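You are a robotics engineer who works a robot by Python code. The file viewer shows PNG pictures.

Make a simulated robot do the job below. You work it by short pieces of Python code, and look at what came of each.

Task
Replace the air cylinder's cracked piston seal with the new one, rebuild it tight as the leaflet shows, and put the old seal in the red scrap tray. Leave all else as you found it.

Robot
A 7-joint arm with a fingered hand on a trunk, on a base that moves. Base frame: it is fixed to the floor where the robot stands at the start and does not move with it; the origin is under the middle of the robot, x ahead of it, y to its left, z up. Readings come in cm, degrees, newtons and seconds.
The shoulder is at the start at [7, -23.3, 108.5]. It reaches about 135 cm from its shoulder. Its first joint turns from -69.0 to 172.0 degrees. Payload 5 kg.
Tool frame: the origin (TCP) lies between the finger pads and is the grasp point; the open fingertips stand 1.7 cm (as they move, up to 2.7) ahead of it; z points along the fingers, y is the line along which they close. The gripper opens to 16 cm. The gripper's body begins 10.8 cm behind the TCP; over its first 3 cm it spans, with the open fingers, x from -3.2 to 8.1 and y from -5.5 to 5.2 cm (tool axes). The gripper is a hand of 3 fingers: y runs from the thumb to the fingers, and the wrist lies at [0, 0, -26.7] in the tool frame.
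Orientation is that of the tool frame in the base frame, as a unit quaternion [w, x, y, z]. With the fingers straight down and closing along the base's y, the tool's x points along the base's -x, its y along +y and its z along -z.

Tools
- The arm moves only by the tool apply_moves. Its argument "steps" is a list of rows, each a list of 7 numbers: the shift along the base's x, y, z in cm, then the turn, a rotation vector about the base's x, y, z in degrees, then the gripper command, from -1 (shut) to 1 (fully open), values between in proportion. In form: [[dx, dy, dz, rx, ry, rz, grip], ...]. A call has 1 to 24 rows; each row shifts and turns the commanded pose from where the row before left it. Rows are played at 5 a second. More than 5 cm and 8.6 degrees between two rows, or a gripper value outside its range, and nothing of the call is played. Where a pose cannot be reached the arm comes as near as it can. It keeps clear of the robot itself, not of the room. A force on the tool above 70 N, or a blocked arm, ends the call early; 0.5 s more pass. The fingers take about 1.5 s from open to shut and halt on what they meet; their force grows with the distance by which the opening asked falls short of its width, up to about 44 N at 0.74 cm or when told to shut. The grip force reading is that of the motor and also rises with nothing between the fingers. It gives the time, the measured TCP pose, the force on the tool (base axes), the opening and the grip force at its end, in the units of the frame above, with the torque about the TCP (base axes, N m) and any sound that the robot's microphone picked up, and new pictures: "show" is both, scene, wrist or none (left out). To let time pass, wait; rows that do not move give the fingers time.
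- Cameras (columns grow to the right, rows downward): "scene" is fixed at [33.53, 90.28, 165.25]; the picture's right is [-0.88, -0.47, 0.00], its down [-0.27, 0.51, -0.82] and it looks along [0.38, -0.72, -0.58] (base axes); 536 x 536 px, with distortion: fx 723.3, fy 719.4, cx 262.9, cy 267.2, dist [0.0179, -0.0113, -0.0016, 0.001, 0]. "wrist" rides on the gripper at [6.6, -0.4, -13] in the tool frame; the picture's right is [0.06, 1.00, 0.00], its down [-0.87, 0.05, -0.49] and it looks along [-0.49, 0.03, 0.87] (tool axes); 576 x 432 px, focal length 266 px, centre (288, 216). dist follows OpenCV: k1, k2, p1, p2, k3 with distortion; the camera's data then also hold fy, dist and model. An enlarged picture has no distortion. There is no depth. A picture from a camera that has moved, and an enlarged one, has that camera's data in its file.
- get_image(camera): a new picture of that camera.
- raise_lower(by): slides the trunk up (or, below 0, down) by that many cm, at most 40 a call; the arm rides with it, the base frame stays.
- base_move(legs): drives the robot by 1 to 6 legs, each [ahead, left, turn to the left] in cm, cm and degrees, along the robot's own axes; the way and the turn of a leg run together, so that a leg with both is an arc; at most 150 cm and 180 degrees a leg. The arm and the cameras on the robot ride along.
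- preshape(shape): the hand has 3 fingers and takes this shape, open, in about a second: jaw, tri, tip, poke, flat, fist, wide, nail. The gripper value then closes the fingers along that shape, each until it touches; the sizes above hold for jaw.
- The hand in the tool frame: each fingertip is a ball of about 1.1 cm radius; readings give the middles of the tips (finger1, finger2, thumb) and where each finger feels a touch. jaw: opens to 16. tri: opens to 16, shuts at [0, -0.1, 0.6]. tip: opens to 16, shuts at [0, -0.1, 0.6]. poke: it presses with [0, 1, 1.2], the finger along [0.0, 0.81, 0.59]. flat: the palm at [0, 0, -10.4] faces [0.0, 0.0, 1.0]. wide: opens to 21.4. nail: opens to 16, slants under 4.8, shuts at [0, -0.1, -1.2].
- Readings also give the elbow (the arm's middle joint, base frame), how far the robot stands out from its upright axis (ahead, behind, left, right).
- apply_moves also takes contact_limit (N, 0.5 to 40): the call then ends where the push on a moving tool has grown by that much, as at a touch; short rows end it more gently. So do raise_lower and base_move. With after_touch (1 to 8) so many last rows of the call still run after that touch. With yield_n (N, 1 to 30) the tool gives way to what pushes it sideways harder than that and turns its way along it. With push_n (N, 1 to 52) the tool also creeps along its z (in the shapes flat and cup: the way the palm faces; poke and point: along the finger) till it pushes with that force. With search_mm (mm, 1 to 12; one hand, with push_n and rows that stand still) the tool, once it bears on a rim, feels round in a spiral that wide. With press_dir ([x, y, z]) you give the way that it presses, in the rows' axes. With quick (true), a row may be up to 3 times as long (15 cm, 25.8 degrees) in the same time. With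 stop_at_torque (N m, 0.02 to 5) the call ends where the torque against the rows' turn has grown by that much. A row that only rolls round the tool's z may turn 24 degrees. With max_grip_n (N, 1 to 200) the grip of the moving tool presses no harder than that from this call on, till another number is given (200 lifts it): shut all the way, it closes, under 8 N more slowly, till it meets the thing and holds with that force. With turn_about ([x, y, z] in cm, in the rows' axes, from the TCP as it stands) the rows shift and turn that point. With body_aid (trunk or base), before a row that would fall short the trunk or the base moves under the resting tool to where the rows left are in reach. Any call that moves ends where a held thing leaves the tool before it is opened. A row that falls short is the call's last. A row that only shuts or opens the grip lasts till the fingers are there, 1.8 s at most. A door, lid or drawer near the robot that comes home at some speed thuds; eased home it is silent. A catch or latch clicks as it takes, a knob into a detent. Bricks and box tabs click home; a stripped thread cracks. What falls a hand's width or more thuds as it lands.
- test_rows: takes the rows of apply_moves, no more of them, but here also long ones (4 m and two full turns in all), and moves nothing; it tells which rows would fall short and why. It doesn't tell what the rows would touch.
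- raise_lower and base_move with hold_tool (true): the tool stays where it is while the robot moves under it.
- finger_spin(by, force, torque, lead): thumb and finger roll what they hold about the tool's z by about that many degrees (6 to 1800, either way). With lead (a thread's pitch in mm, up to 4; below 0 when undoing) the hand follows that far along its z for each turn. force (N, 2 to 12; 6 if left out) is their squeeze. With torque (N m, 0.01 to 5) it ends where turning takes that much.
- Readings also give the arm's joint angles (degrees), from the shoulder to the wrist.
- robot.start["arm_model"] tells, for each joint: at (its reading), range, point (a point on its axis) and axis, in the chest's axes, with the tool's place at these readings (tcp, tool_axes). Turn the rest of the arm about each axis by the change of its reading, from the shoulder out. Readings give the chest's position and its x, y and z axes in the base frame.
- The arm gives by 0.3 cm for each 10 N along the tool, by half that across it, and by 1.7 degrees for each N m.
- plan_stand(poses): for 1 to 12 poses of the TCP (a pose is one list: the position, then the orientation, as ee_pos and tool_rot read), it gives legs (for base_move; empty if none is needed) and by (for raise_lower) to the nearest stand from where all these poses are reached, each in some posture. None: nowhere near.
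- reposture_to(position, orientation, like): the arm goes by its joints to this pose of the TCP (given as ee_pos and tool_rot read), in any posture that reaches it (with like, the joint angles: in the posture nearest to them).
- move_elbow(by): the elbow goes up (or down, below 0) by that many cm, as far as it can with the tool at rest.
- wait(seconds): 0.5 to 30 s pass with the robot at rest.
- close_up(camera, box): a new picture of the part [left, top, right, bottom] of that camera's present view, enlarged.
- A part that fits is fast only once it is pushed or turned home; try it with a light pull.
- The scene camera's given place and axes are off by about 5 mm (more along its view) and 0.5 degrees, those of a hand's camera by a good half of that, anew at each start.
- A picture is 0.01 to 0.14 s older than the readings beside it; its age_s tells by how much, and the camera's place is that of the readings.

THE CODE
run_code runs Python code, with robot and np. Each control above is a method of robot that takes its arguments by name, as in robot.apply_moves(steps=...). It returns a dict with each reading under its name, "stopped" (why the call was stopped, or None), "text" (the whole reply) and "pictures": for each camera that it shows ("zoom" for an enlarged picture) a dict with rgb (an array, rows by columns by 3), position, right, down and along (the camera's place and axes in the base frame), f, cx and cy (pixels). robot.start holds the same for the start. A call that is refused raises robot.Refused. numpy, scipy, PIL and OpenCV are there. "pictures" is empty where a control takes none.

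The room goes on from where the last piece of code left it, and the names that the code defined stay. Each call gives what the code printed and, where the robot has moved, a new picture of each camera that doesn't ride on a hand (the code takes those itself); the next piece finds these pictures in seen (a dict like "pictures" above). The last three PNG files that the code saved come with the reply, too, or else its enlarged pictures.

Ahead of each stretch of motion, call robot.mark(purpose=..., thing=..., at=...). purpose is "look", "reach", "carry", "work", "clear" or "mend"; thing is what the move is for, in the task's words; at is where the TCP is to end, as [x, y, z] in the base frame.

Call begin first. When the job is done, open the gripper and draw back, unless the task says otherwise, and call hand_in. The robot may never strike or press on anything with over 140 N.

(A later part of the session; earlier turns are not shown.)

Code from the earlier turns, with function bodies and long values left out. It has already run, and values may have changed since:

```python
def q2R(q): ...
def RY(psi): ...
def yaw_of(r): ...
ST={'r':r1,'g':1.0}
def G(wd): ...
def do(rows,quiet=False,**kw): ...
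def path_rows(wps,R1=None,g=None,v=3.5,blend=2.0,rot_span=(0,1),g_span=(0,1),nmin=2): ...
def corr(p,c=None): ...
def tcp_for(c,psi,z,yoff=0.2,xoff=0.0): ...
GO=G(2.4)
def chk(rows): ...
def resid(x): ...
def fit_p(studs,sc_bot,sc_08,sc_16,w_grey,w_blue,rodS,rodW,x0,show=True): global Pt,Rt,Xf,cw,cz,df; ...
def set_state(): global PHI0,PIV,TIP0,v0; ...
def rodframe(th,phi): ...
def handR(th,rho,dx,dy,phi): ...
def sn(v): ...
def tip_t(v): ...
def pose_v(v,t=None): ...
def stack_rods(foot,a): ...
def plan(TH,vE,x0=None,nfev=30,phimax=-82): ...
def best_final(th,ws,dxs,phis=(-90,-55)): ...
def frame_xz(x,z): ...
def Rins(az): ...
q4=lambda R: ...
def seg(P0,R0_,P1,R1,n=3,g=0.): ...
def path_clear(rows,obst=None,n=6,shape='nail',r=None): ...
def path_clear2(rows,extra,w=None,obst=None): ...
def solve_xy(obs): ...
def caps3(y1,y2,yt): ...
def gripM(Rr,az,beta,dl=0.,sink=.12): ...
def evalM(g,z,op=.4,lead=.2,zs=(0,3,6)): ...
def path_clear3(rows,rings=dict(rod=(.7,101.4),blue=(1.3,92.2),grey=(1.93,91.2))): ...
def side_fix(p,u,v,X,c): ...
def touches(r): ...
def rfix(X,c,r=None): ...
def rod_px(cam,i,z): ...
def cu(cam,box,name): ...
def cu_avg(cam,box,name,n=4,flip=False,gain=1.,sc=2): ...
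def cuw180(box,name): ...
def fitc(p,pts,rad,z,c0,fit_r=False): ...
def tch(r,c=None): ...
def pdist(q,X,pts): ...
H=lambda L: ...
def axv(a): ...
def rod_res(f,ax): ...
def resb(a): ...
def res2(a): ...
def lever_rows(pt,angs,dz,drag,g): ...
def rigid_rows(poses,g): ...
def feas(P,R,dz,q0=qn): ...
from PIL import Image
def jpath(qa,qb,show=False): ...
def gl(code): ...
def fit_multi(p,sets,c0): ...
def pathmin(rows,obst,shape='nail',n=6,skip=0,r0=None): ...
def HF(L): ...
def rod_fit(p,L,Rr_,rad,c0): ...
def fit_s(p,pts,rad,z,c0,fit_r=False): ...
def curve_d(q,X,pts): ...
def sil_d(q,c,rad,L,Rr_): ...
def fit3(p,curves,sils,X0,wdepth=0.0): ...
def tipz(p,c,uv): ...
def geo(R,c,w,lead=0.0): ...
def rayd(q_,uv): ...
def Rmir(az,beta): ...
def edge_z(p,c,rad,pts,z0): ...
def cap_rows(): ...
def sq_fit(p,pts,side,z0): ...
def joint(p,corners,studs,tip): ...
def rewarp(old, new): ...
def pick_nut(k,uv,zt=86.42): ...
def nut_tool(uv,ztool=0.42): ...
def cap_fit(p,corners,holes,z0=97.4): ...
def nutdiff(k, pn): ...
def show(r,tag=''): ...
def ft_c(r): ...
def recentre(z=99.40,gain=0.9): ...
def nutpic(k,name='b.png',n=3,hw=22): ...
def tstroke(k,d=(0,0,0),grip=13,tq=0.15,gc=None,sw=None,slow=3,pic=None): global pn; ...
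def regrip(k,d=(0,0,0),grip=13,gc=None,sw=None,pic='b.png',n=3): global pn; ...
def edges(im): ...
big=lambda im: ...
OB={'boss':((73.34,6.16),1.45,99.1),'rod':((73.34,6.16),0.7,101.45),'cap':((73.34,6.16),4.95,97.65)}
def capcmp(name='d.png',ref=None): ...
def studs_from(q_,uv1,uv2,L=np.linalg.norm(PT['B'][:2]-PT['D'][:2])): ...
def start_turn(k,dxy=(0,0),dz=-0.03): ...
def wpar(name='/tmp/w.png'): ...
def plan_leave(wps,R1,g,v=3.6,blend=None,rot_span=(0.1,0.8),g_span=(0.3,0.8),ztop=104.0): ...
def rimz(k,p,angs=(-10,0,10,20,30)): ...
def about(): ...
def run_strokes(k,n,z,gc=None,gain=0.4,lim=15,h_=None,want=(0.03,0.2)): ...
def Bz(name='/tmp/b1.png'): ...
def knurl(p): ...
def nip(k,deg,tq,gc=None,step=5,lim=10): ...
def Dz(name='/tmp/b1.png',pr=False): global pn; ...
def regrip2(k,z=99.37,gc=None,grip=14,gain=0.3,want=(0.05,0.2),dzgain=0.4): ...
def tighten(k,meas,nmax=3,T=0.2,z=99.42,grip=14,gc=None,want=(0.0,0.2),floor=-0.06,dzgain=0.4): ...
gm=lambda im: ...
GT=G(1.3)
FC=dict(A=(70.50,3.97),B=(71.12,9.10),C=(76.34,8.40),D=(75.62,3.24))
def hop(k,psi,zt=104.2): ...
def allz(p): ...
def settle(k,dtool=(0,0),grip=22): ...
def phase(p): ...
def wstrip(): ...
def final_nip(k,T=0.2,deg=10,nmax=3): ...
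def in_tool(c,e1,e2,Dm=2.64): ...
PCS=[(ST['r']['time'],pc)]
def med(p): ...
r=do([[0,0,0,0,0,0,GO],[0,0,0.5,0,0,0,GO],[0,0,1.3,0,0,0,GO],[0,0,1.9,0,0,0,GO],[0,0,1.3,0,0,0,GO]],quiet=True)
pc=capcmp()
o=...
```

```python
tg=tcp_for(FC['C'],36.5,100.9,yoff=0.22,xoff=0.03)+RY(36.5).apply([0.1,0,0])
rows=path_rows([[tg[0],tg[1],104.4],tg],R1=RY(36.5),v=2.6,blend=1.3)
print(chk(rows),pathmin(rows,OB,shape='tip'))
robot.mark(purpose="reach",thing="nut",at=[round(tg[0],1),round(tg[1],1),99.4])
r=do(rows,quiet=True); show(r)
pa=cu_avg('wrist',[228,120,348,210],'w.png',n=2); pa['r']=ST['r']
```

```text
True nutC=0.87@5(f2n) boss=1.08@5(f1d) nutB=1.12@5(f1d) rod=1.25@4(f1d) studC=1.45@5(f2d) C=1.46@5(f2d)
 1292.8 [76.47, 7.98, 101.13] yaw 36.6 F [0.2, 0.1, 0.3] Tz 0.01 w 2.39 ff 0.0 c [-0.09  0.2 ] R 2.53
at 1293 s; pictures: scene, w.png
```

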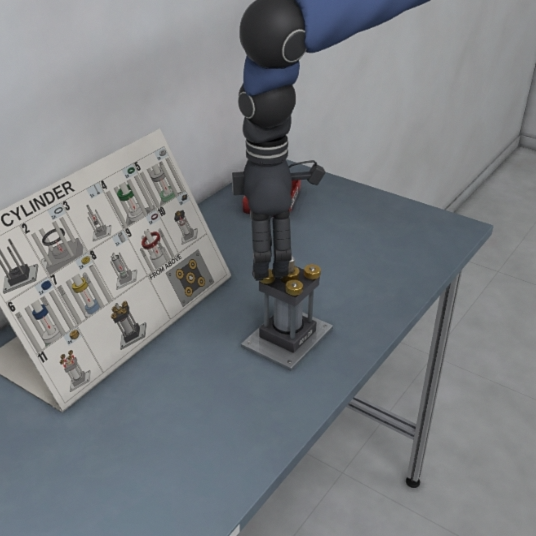

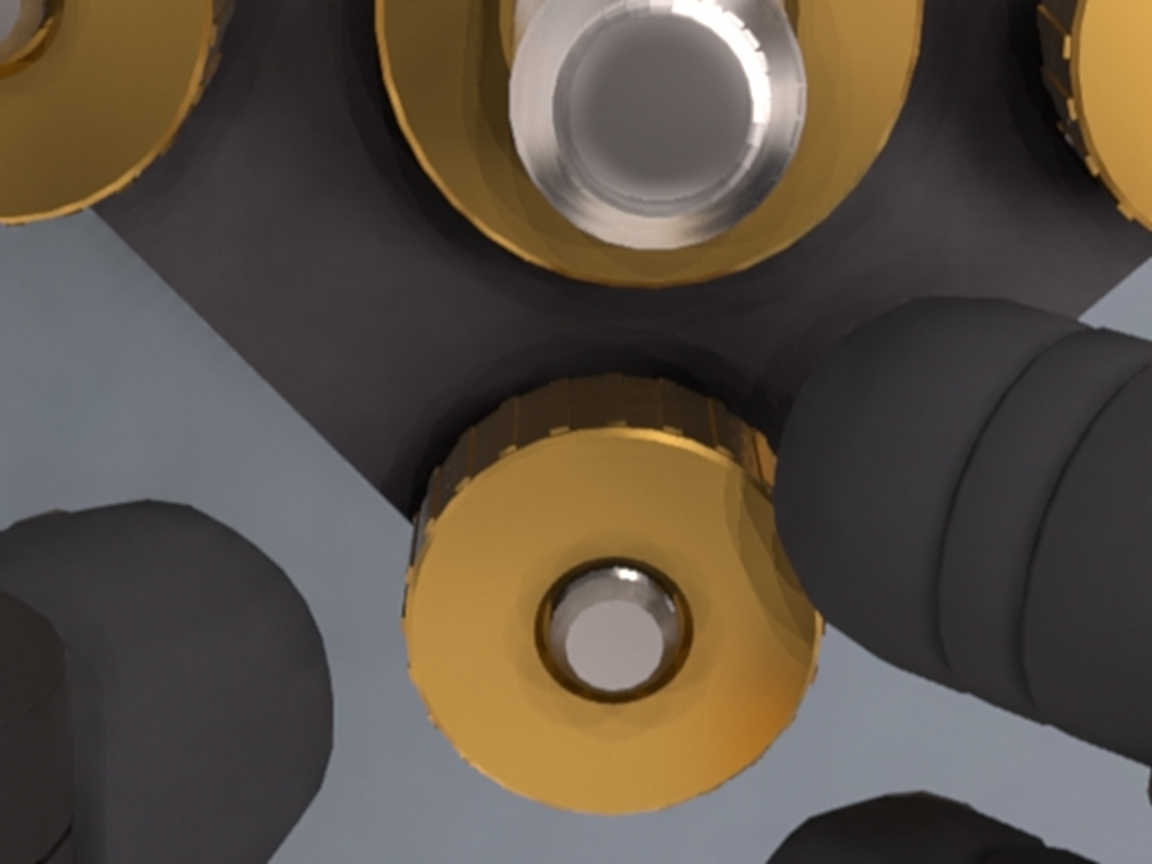

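```python
q_=corr(pa); R_=q2R(ST['r']['tool_rot']); c=in_tool((614,630),(402,622),(825,632)); print(c)
dzs=c[2]-0.42
dn=[[0,0,-0.55,0,0,0,GO]]+[[0,0,-(dzs-0.55)*f,0,0,0,GO] for f in (0.48,0.32,0.2)]
r=settle('C',(c[0]+0.17,c[1]-0.25),grip=23)
if not r['stopped']:
    pc=capcmp('/tmp/d.png'); print('   ',med(pc))
    final_nip('C',deg=10,nmax=4)
    pc=capcmp(); PCS.append((r['time'],pc)); print('   ',med(pc))
```

```text
[-0.09  0.4   1.96]
down 1294.0 [76.36, 8.13, 99.65] yaw 36.6 F [-0.4, 0.0, -0.8] Tz 0.02 w 2.39 ff 0.1 c [-0.09  0.2 ] R 2.53  
grip 1295.1 [76.26, 8.18, 100.18] yaw 36.4 F [-3.0, -1.6, 19.4] Tz -0.02 w 1.59 ff 19.3 c [-0.05  0.67] R 1.65  
    {'A': -0.024, 'B': -0.022, 'C': 0.066, 'D': 0.518}
turn 1296.2 [76.27, 8.14, 100.16] yaw 26.5 F [-4.3, -0.4, 20.3] Tz 0.09 w 1.52 ff 11.1 c [-0.16  0.63] R 1.62  
turn 1297.9 [76.34, 8.16, 100.2] yaw 22.3 F [-3.6, 2.6, 4.0] Tz 0.0 w 1.25 ff 13.1 c [-0.07  0.78] R 1.62 stopped in row 3: the torque grew by the amou 
    {'A': -0.04, 'B': -0.032, 'C': -0.206, 'D': -0.036}
at 1298 s; pictures: scene, c.png, b0.png, d.png
```

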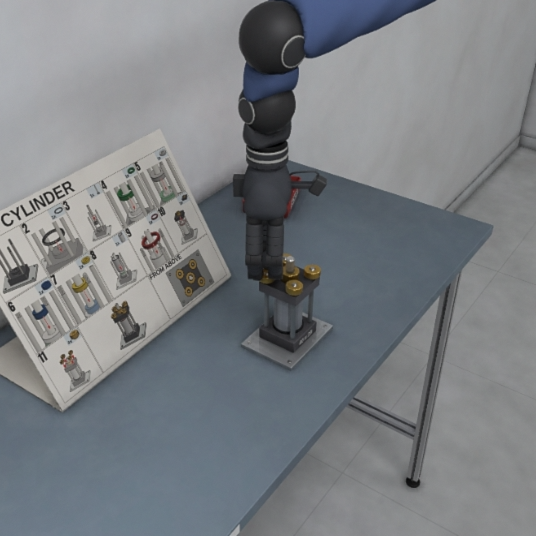

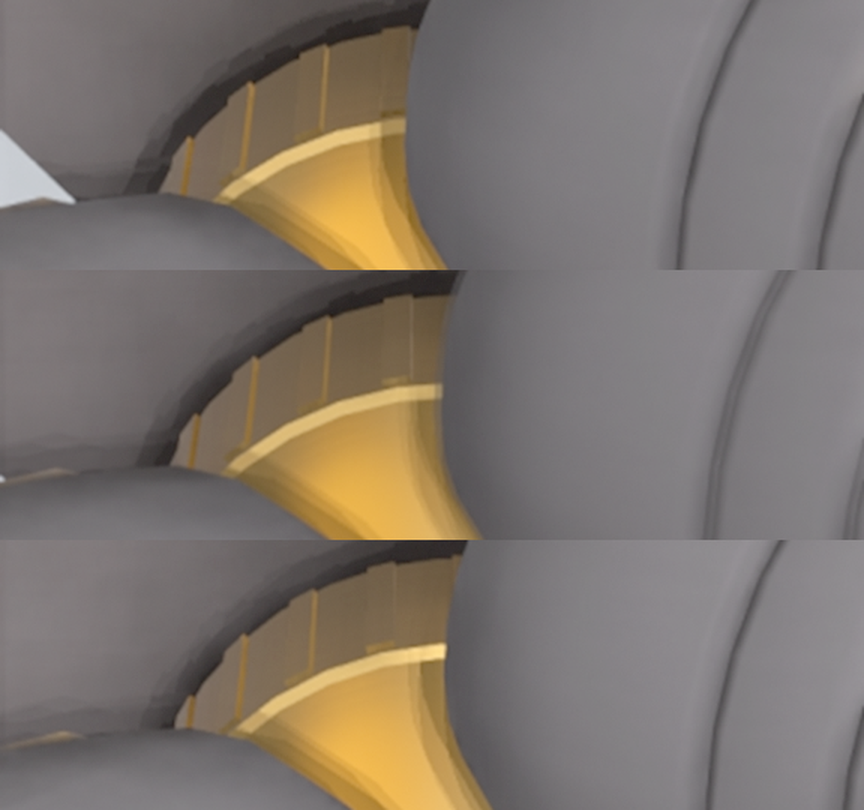

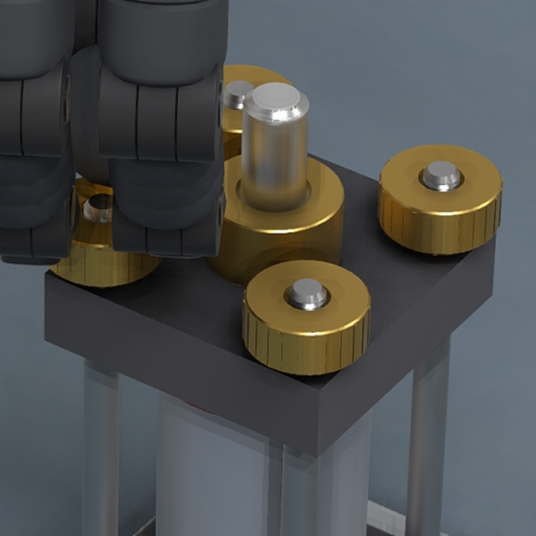

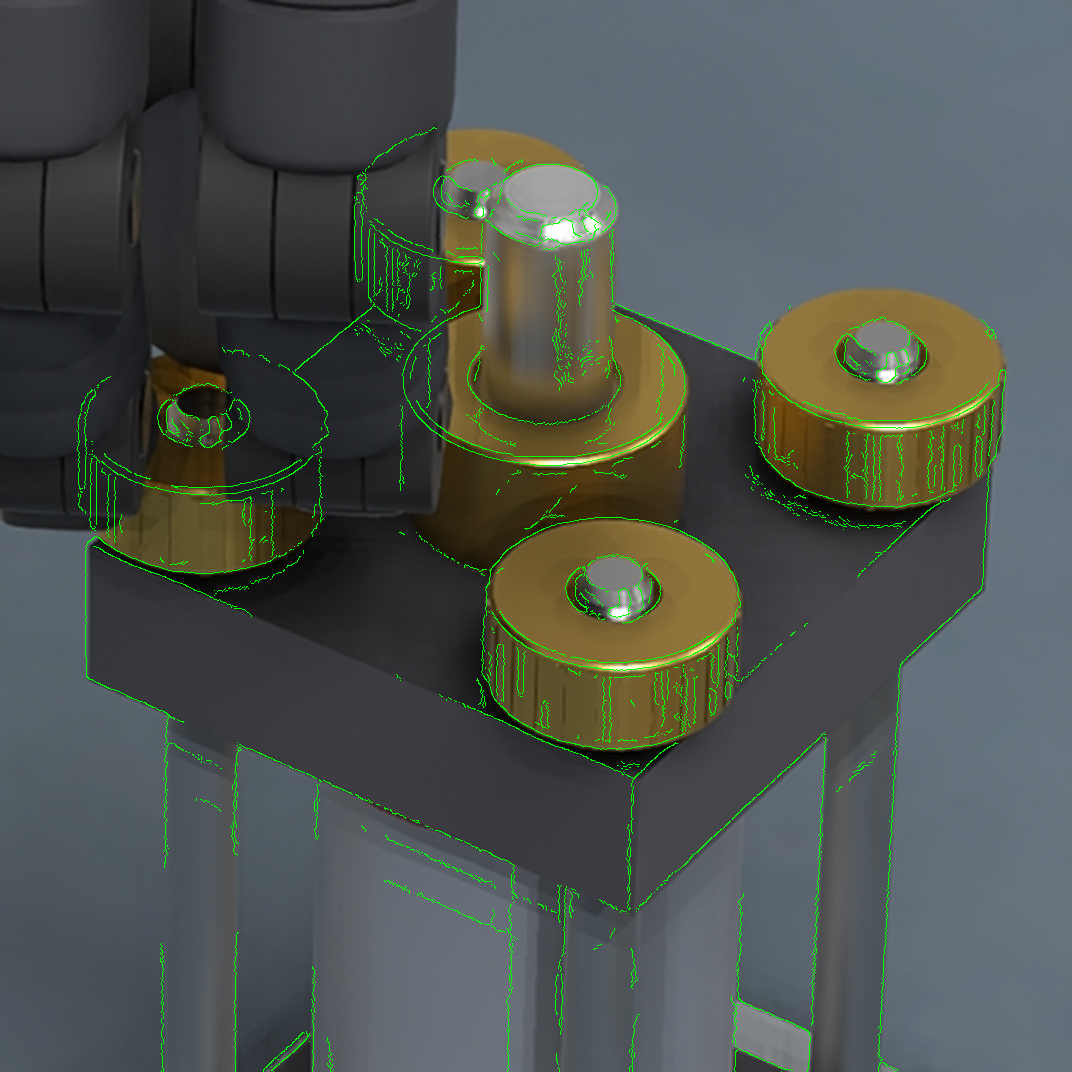

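```python
robot.mark(purpose="mend",thing="nut",at=[76.4,8.2,99.35])
r=do([[0,0,0,0,0,0,GO],[0,0,0,0,0,6,GO],[0,0,0,0,0,7,GO]],quiet=True,turn_about=about()); show(r)
pa=cu_avg('wrist',[228,120,348,210],'w.png',n=2); pa['r']=ST['r']
pc=capcmp('/tmp/d.png'); print('   ',med(pc))
```

```text
1300.4 [76.38, 8.12, 100.03] yaw 35.4 F [-1.0, -0.7, 0.0] Tz -0.05 w 2.35 ff 0.1 c [0.02 0.19] R 2.60  
    {'A': -0.024, 'B': -0.02, 'C': 0.226, 'D': 0.518}
at 1300 s; pictures: scene, w.png, b0.png, d.png
```

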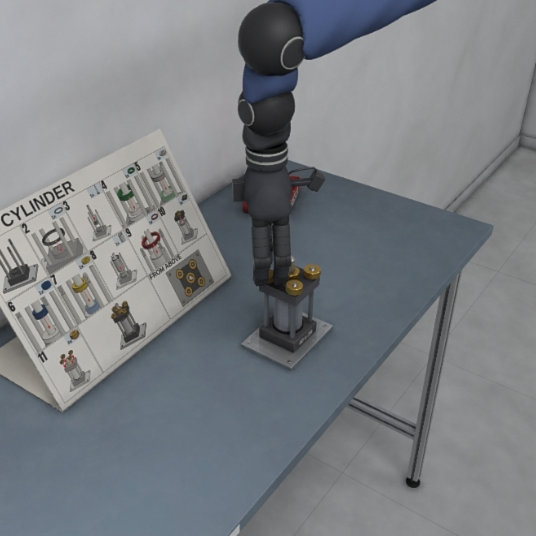

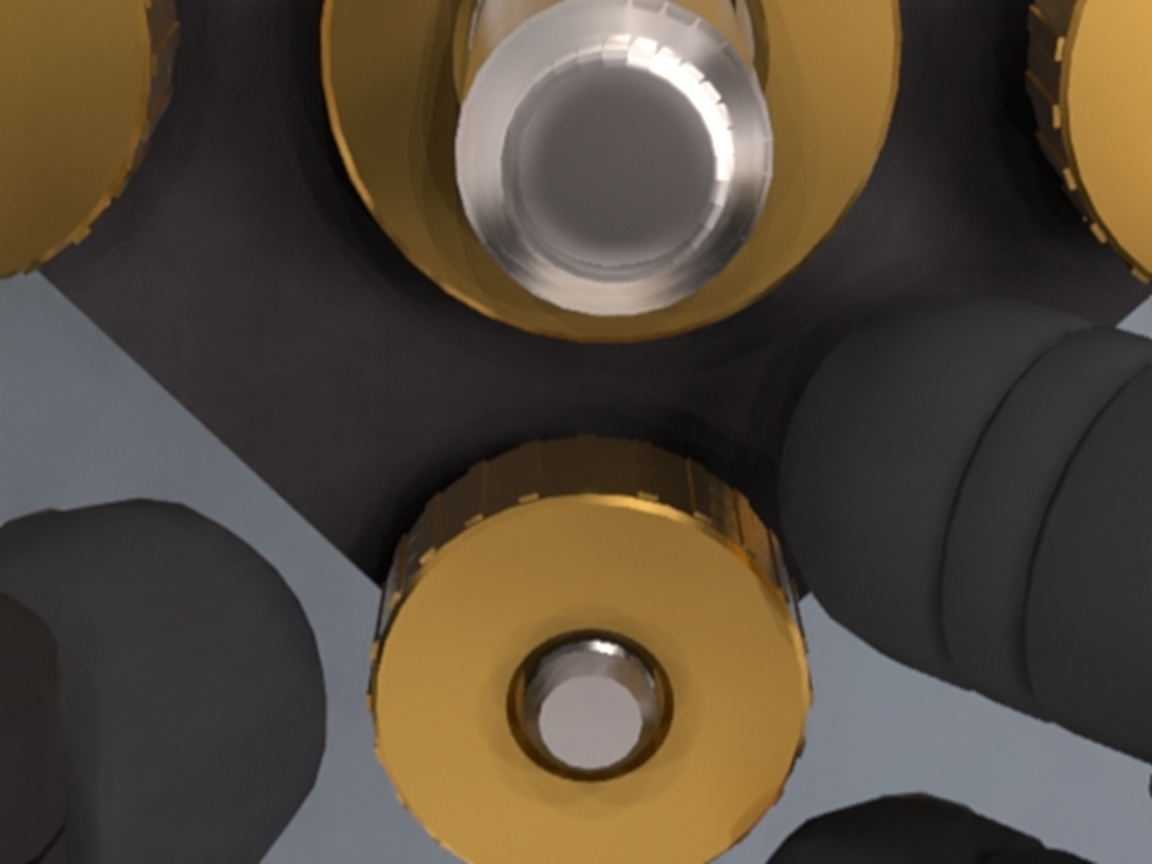

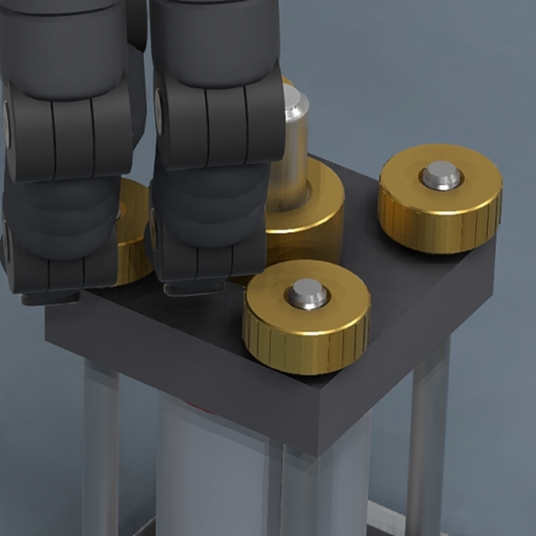

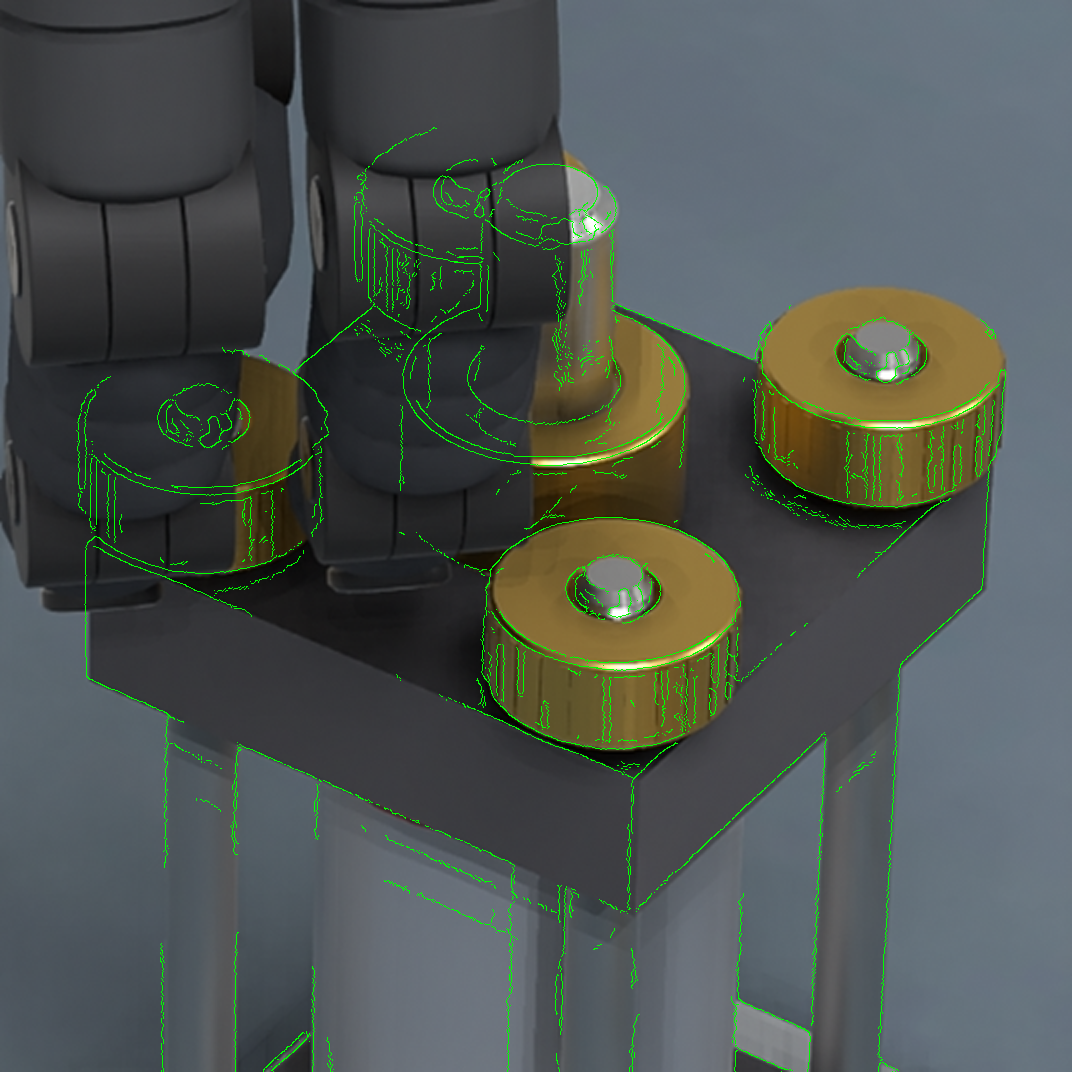

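```python
r=do([[0,0,-0.35,0,0,0,GO],[0,0,-0.25,0,0,0,GO],[0,0,-0.14,0,0,0,GO]],quiet=True,contact_limit=4); show(r,'down')
robot.mark(purpose="work",thing="nut",at=[76.4,8.2,99.35])
r=do([[0,0,0,0,0,0,G(1.45)]],quiet=True,max_grip_n=20); show(r,'grip')
if r['force'][2]<6 and ft_c(r)[1]>1.95:
    GT=G(1.4)
    final_nip('C',deg=9,nmax=4)
    pc=capcmp(); PCS.append((r['time'],pc)); print('   ',med(pc))
```

```text
down 1301.3 [76.44, 8.09, 99.4] yaw 35.4 F [0.2, -0.4, 0.2] Tz 0.03 w 2.35 ff 0.1 c [0.02 0.19] R 2.60  
grip 1302.5 [76.44, 8.27, 100.15] yaw 35.2 F [-1.7, -3.5, 27.4] Tz -0.4 w 1.52 ff 17.7 c [-0.1   0.72] R 1.60
at 1303 s; pictures: scene
```

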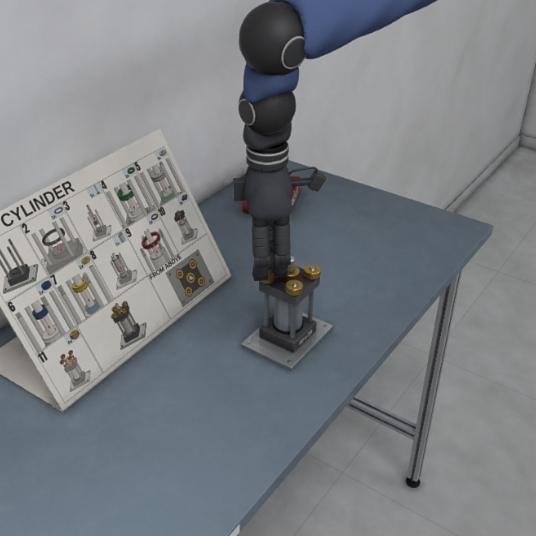

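```python
print(ST['r']['text'][:560])
pa=cu_avg('wrist',[198,120,378,255],'w.png',n=1); pa['r']=ST['r']
pc=capcmp(); print('   ',allz(pc))
```

```text
time: 1302.5
ee_pos: [76.44, 8.27, 100.15]
tool_rot: [-0.003, -0.302, 0.953, -0.001]
force: [-1.7, -3.5, 27.4]
mean force: [-0.19, -1.03, 3.93]
torque: [0.0, -0.17, -0.4]
gripper_width: 1.52
finger_force: 17.7
shape: tip
fingertips: [[1.5, 0.77, 0.33], [-1.53, 1.44, 0.33], [0.04, -0.88, -0.04]]
joint angles: [120.1, 58.4, -124.8, 120.4, -75.5, 8.8, 30.9]
elbow: [53.79, -25.85, 146.7]
joints allow a turn about the tool's z of: [140.0, -200.0]
trunk travel left (down, up): [-71.5, 22.5]
robot x, y, heading: [8.53, 38.26, 7.8]
stands out: [69.3, 28.0, 28.0,
    {'A': [-0.034, -0.03, -0.032, -0.032, -0.038], 'B': [-0.026, -0.018, -0.02, -0.026, -0.026], 'C': [0.446, 0.53, -0.012, -0.176, 0.002], 'D': [0.518, 0.518, 0.516]}
at 1303 s; pictures: w.png, b0.png, d.png
```

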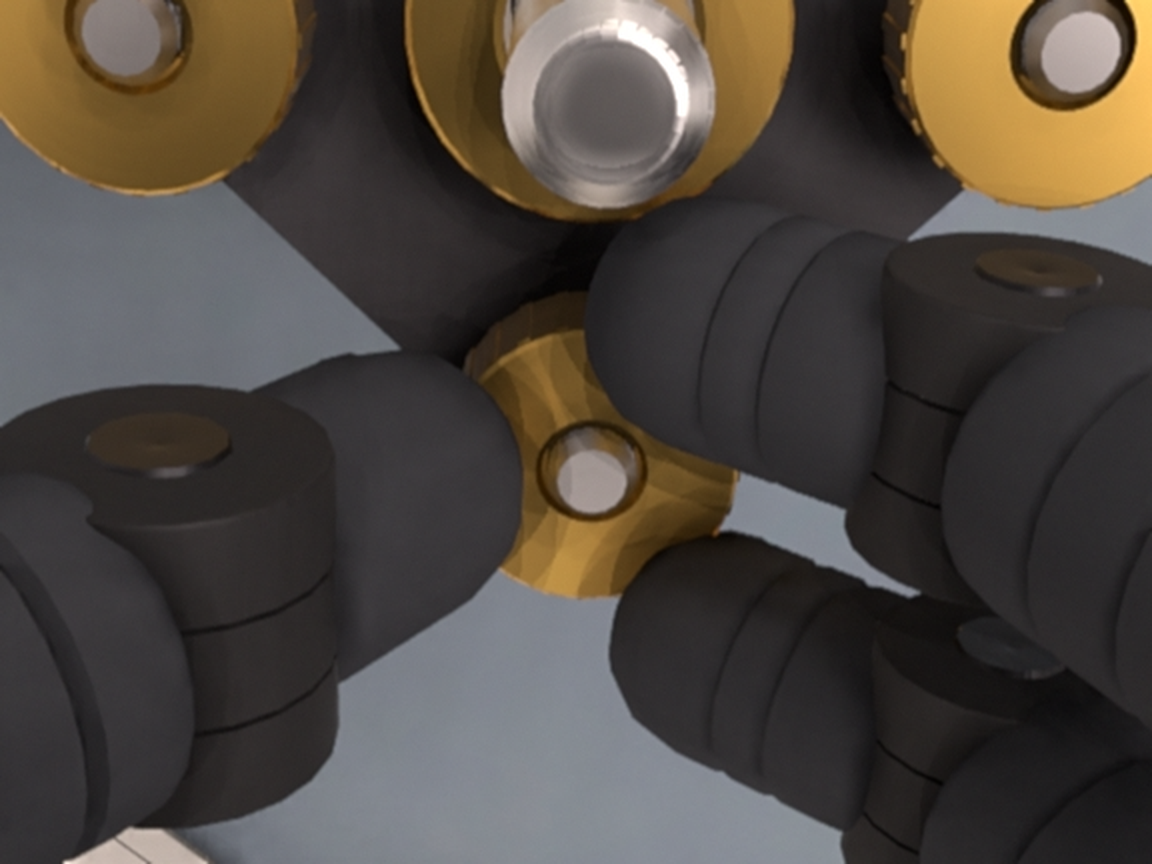

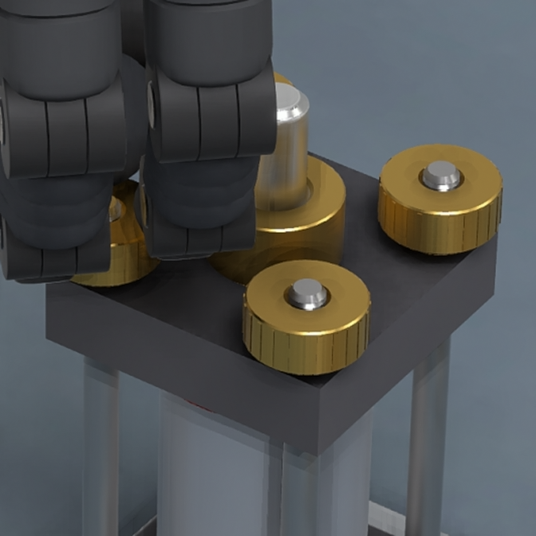

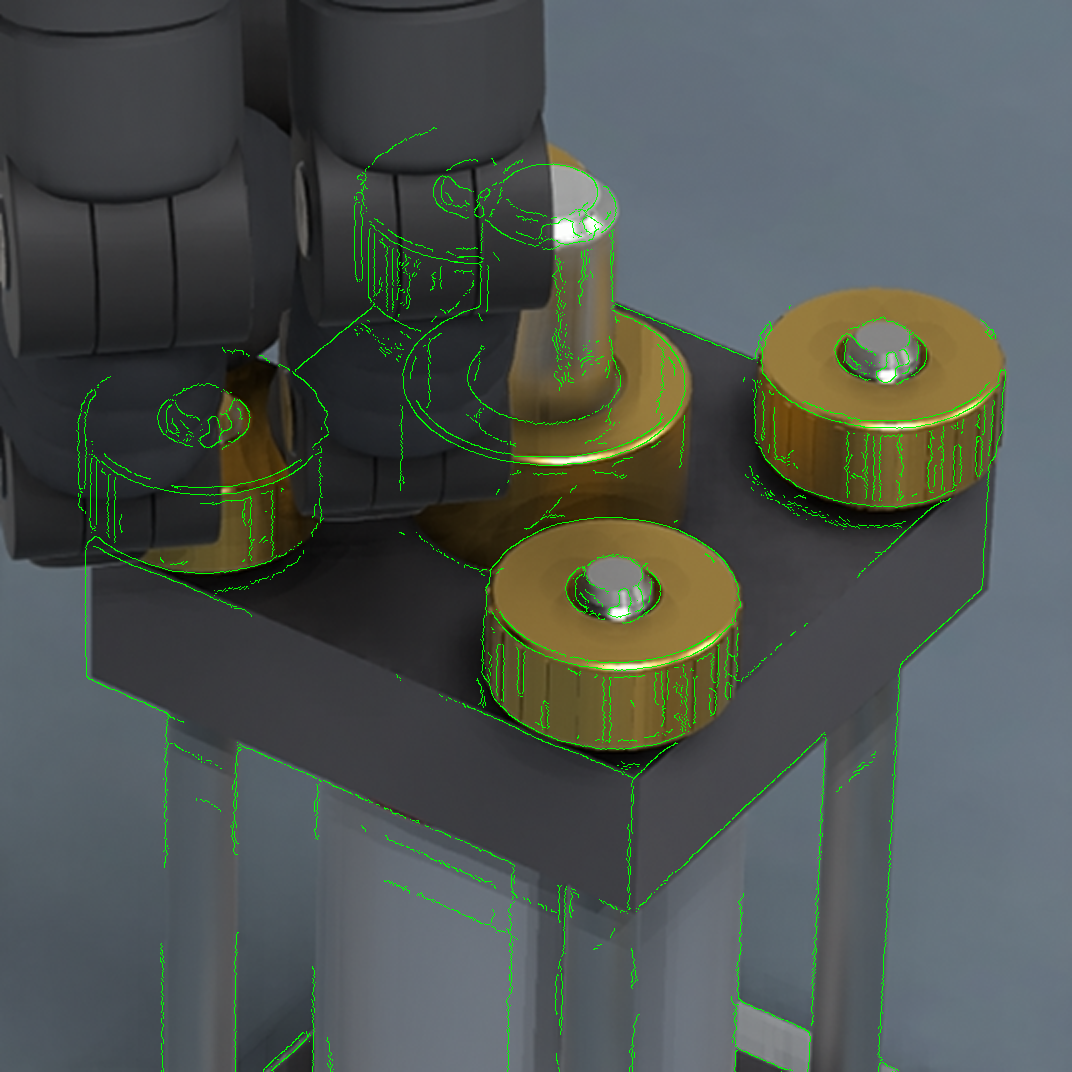

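```python
robot.mark(purpose="clear",thing="nut",at=[76.4,8.2,104.4])
r=do([[0,0,0.8,0,0,0,GO],[0,0,1.0,0,0,0,GO],[0,0,1.9,0,0,0,GO],[0,0,1.4,0,0,0,GO]],quiet=True); show(r)
pc=capcmp(); PCS.append((r['time'],pc)); print(allz(pc))
for k_ in 'ACD': o=nutdiff(k_,pc); print(k_,'far edge',np.round(o[1]-o[0],3))
```

```text
1304.7 [76.46, 8.0, 104.53] yaw 35.4 F [-0.3, 0.1, -0.6] Tz 0.03 w 2.36 ff 0.1 c [-0.03  0.14] R 2.54  
{'A': [-0.026, -0.022, -0.022, -0.024, -0.03], 'B': [-0.018, -0.012, -0.016, -0.018, -0.018], 'C': [-0.01, -0.01, -0.01, -0.004, -0.004], 'D': [-0.02, -0.018, -0.014]}
A far edge [-0.012 -0.012 -0.016 -0.014 -0.008 -0.01  -0.008 -0.026 -0.024]
C far edge [ 0.004  0.01   0.004 -0.002 -0.004 -0.006  0.002  0.006  0.006]
D far edge [nan nan nan nan nan nan nan nan nan]
at 1305 s; pictures: scene, b0.png, d.png
```

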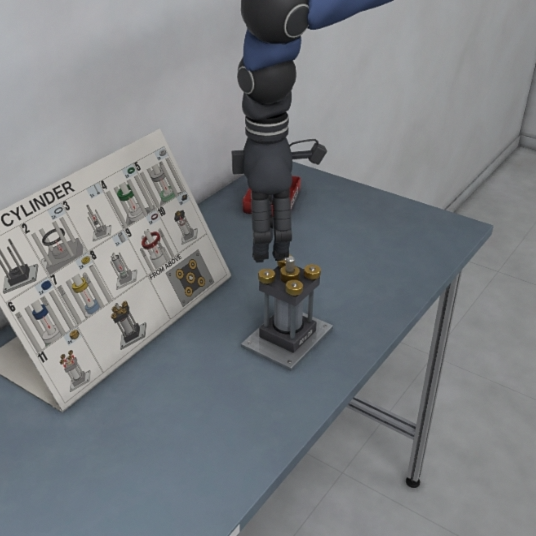

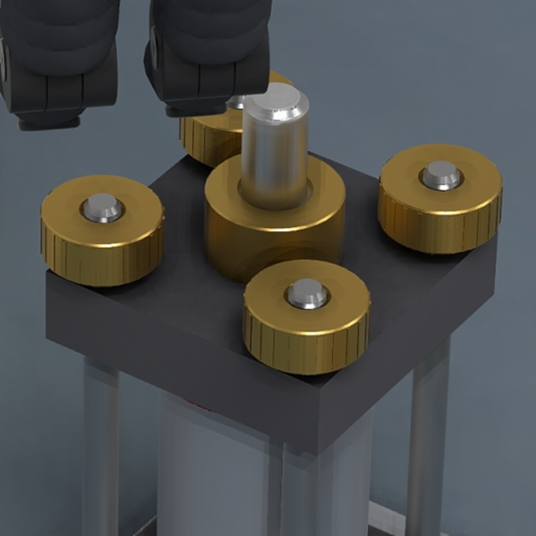

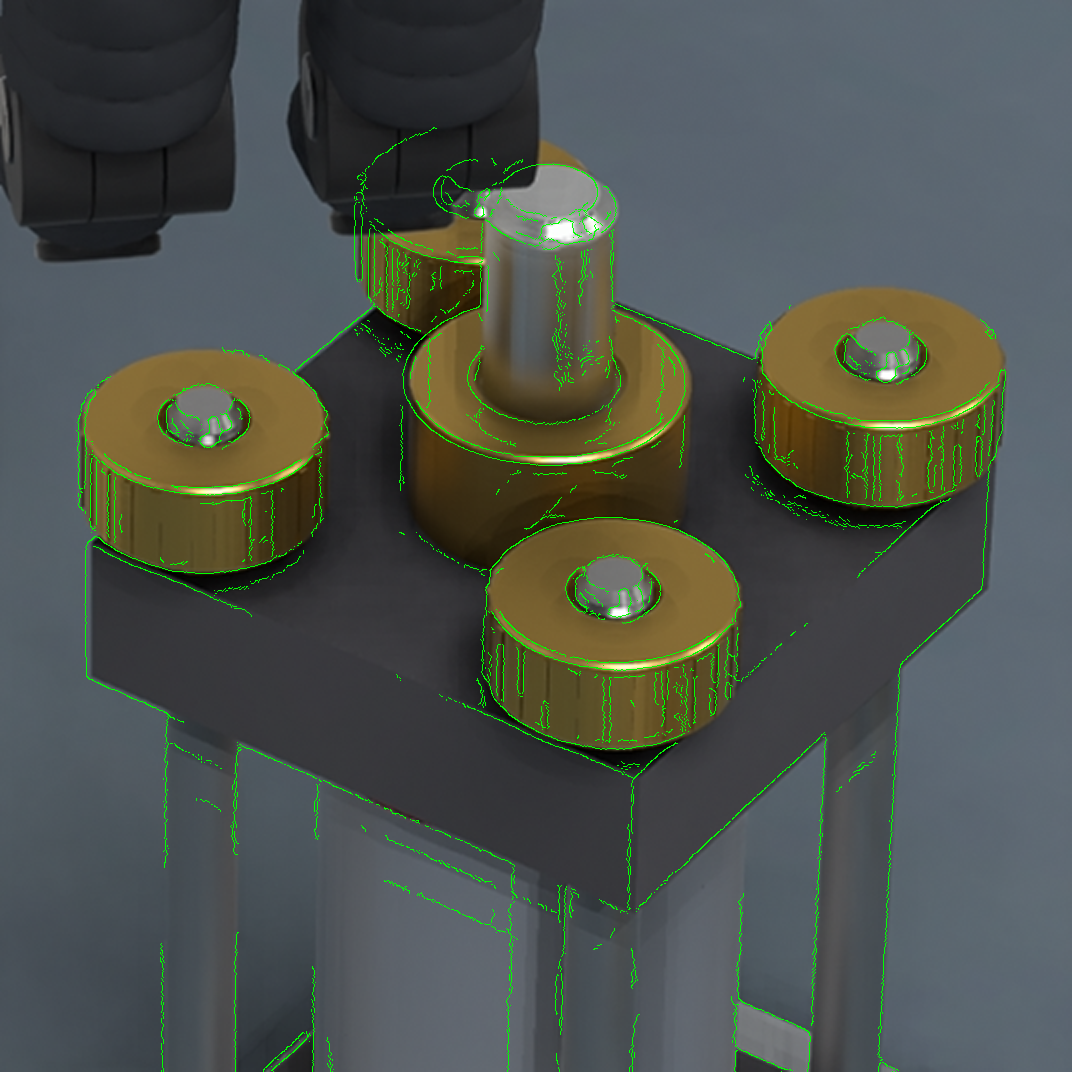

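```python
psi=30.0
tg=tcp_for(FC['C'],psi,100.6,yoff=0.22,xoff=0.03)
cur=np.array([76.43,8.10,104.46])   # mean of the last readings
d=tg-cur; a=psi-yaw_of(ST['r']); print(np.round(d,2),a)
robot.mark(purpose="mend",thing="nut",at=[76.4,8.2,99.36])
r=do([[d[0]*f,d[1]*f,d[2]*f,0,0,a*f,GO] for f in (0.25,0.35,0.27,0.13)],quiet=True); show(r)
pa=cu_avg('wrist',[228,120,348,210],'w.png',n=2); pa['r']=ST['r']
```

```text
[ 0.05  0.12 -3.86] -5.384071278422169
 1305.8 [76.34, 8.23, 100.59] yaw 29.8 F [-0.2, -0.1, -0.2] Tz 0.01 w 2.36 ff 0.1 c [-0.03  0.14] R 2.54
at 1306 s; pictures: scene, w.png
```

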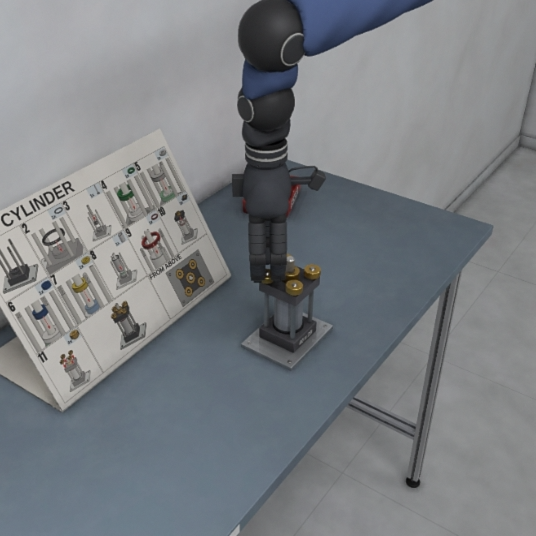

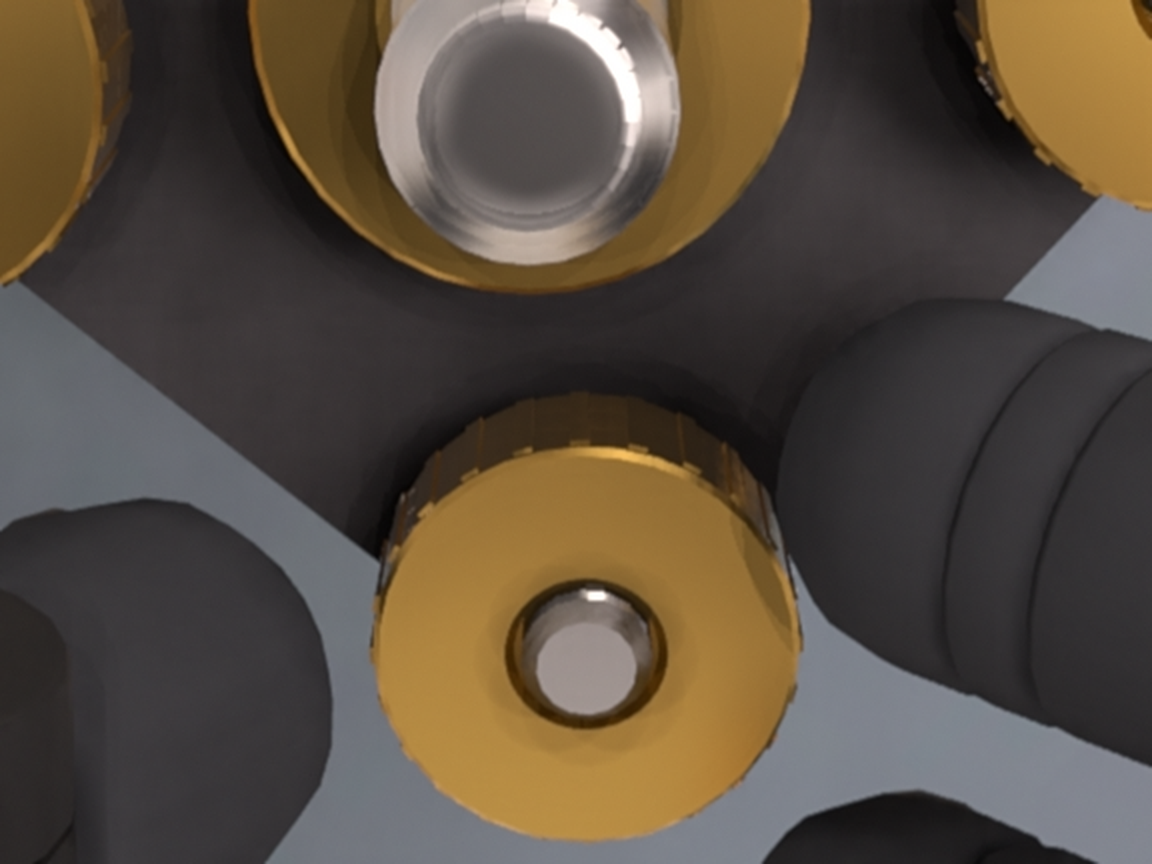

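```python
d=q2R(ST['r']['tool_rot']).apply([0.08,-0.02,0])
r=do([[d[0],d[1],-0.55,0,0,0,GO],[0,0,-0.38,0,0,0,GO],[0,0,-0.24,0,0,0,GO],[0,0,-0.13,0,0,0,GO]],quiet=True,contact_limit=4); show(r,'down')
robot.mark(purpose="work",thing="nut",at=[76.4,8.2,99.35])
r=do([[0,0,0,0,0,0,G(1.65)]],quiet=True,max_grip_n=7.5); show(r,'grip'); print(r.get('touch'),r.get('mean force'))
pc=capcmp('/tmp/d.png'); print('   ',med(pc))
pa=cu_avg('wrist',[228,120,348,210],'w.png',n=2); pa['r']=ST['r']
```

```text
down 1307.1 [76.31, 8.23, 99.3] yaw 29.9 F [-0.2, -0.1, -0.4] Tz 0.05 w 2.36 ff 0.0 c [-0.03  0.14] R 2.54  
grip 1308.2 [76.34, 8.2, 99.27] yaw 29.9 F [1.7, -1.3, -1.2] Tz 0.01 w 1.94 ff 6.5 c [-0.05  0.21] R 2.19  
[[0.86, 1.16, 0.47], [-1.0, 1.13, 0.59], [-0.2, -1.02, 0.37]] [0.37, -0.53, 0.16]
    {'A': -0.024, 'B': -0.018, 'C': -0.012, 'D': 0.008}
at 1308 s; pictures: scene, b0.png, d.png, w.png
```

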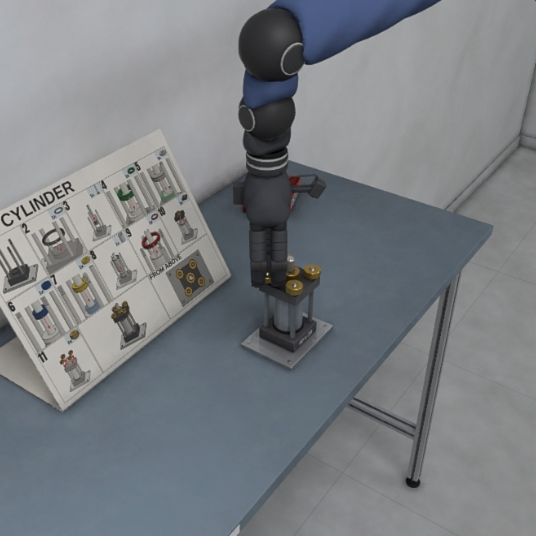

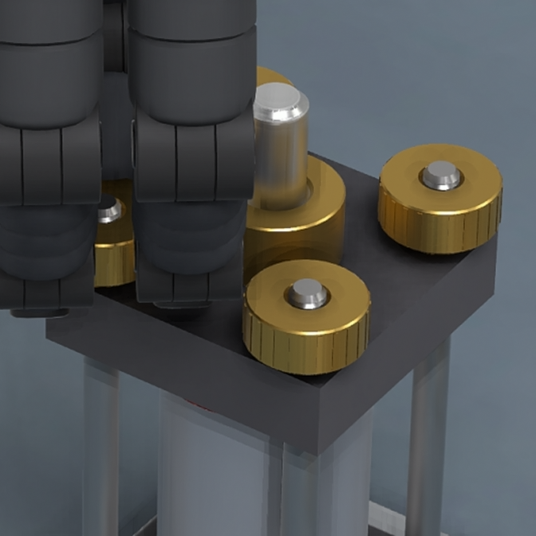

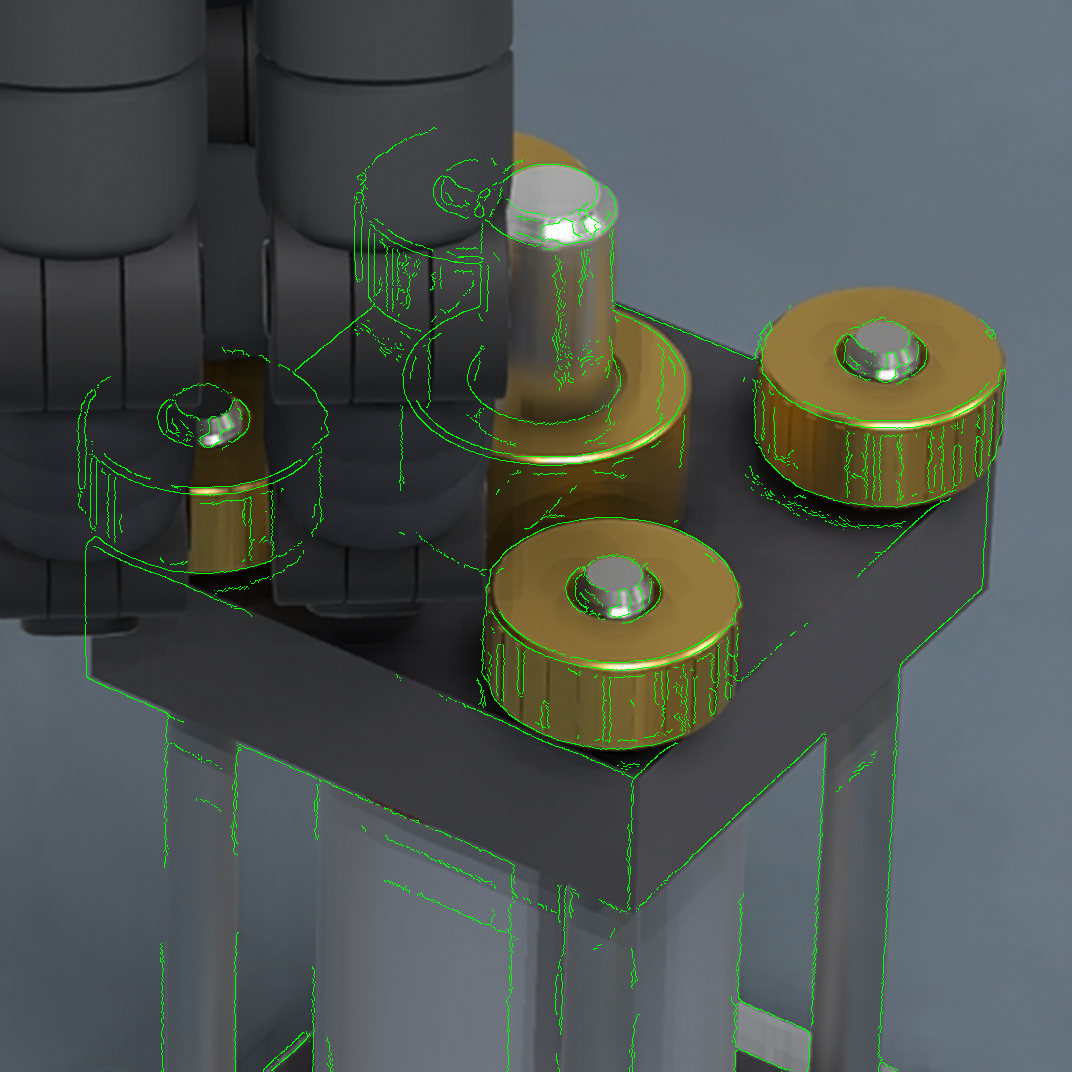

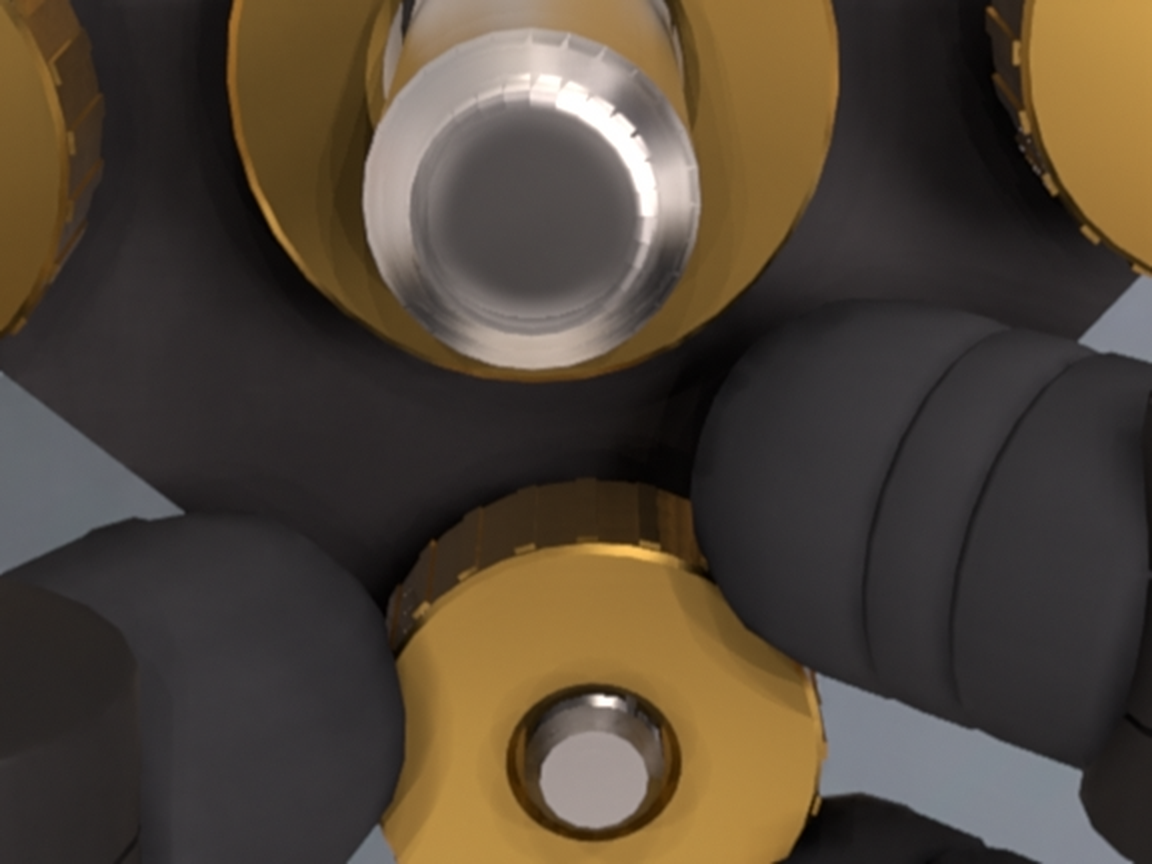

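```python
GT=G(1.3); Ws=[wstrip()]
for i in range(3):
    n=3; r=do([[0,0,0,0,0,-10/n,GT]]*n,quiet=True,turn_about=about(),stop_at_torque=max(0.06,0.22-max(0,ST['r']['torque'][2])),contact_limit=12,max_grip_n=[14,19,21][i]); show(r,'turn'); Ws.append(wstrip())
    if r['stopped'] or r['finger_force']<5 or ft_c(r)[1]<1.95: break
I=np.vstack(Ws); Image.fromarray(I).resize((I.shape[1]*3//2,I.shape[0]*3//2),Image.LANCZOS).save('c.png')
pc=capcmp(); print('   ',med(pc))
```

```text
turn 1309.2 [76.27, 8.18, 99.3] yaw 19.9 F [1.3, -0.5, -0.3] Tz 0.01 w 1.81 ff 10.2 c [-0.07  0.23] R 2.15  
turn 1310.3 [76.22, 8.22, 99.28] yaw 9.9 F [-1.8, -2.8, -0.2] Tz 0.01 w 1.73 ff 19.0 c [-0.07  0.19] R 2.12  
turn 1311.4 [76.19, 8.17, 99.26] yaw 0.2 F [0.8, -3.1, -1.2] Tz 0.04 w 1.57 ff 19.0 c [-0.12  0.28] R 1.92  
    {'A': -0.032, 'B': -0.026, 'C': 0.254, 'D': -0.03}
at 1311 s; pictures: scene, c.png, b0.png, d.png
```

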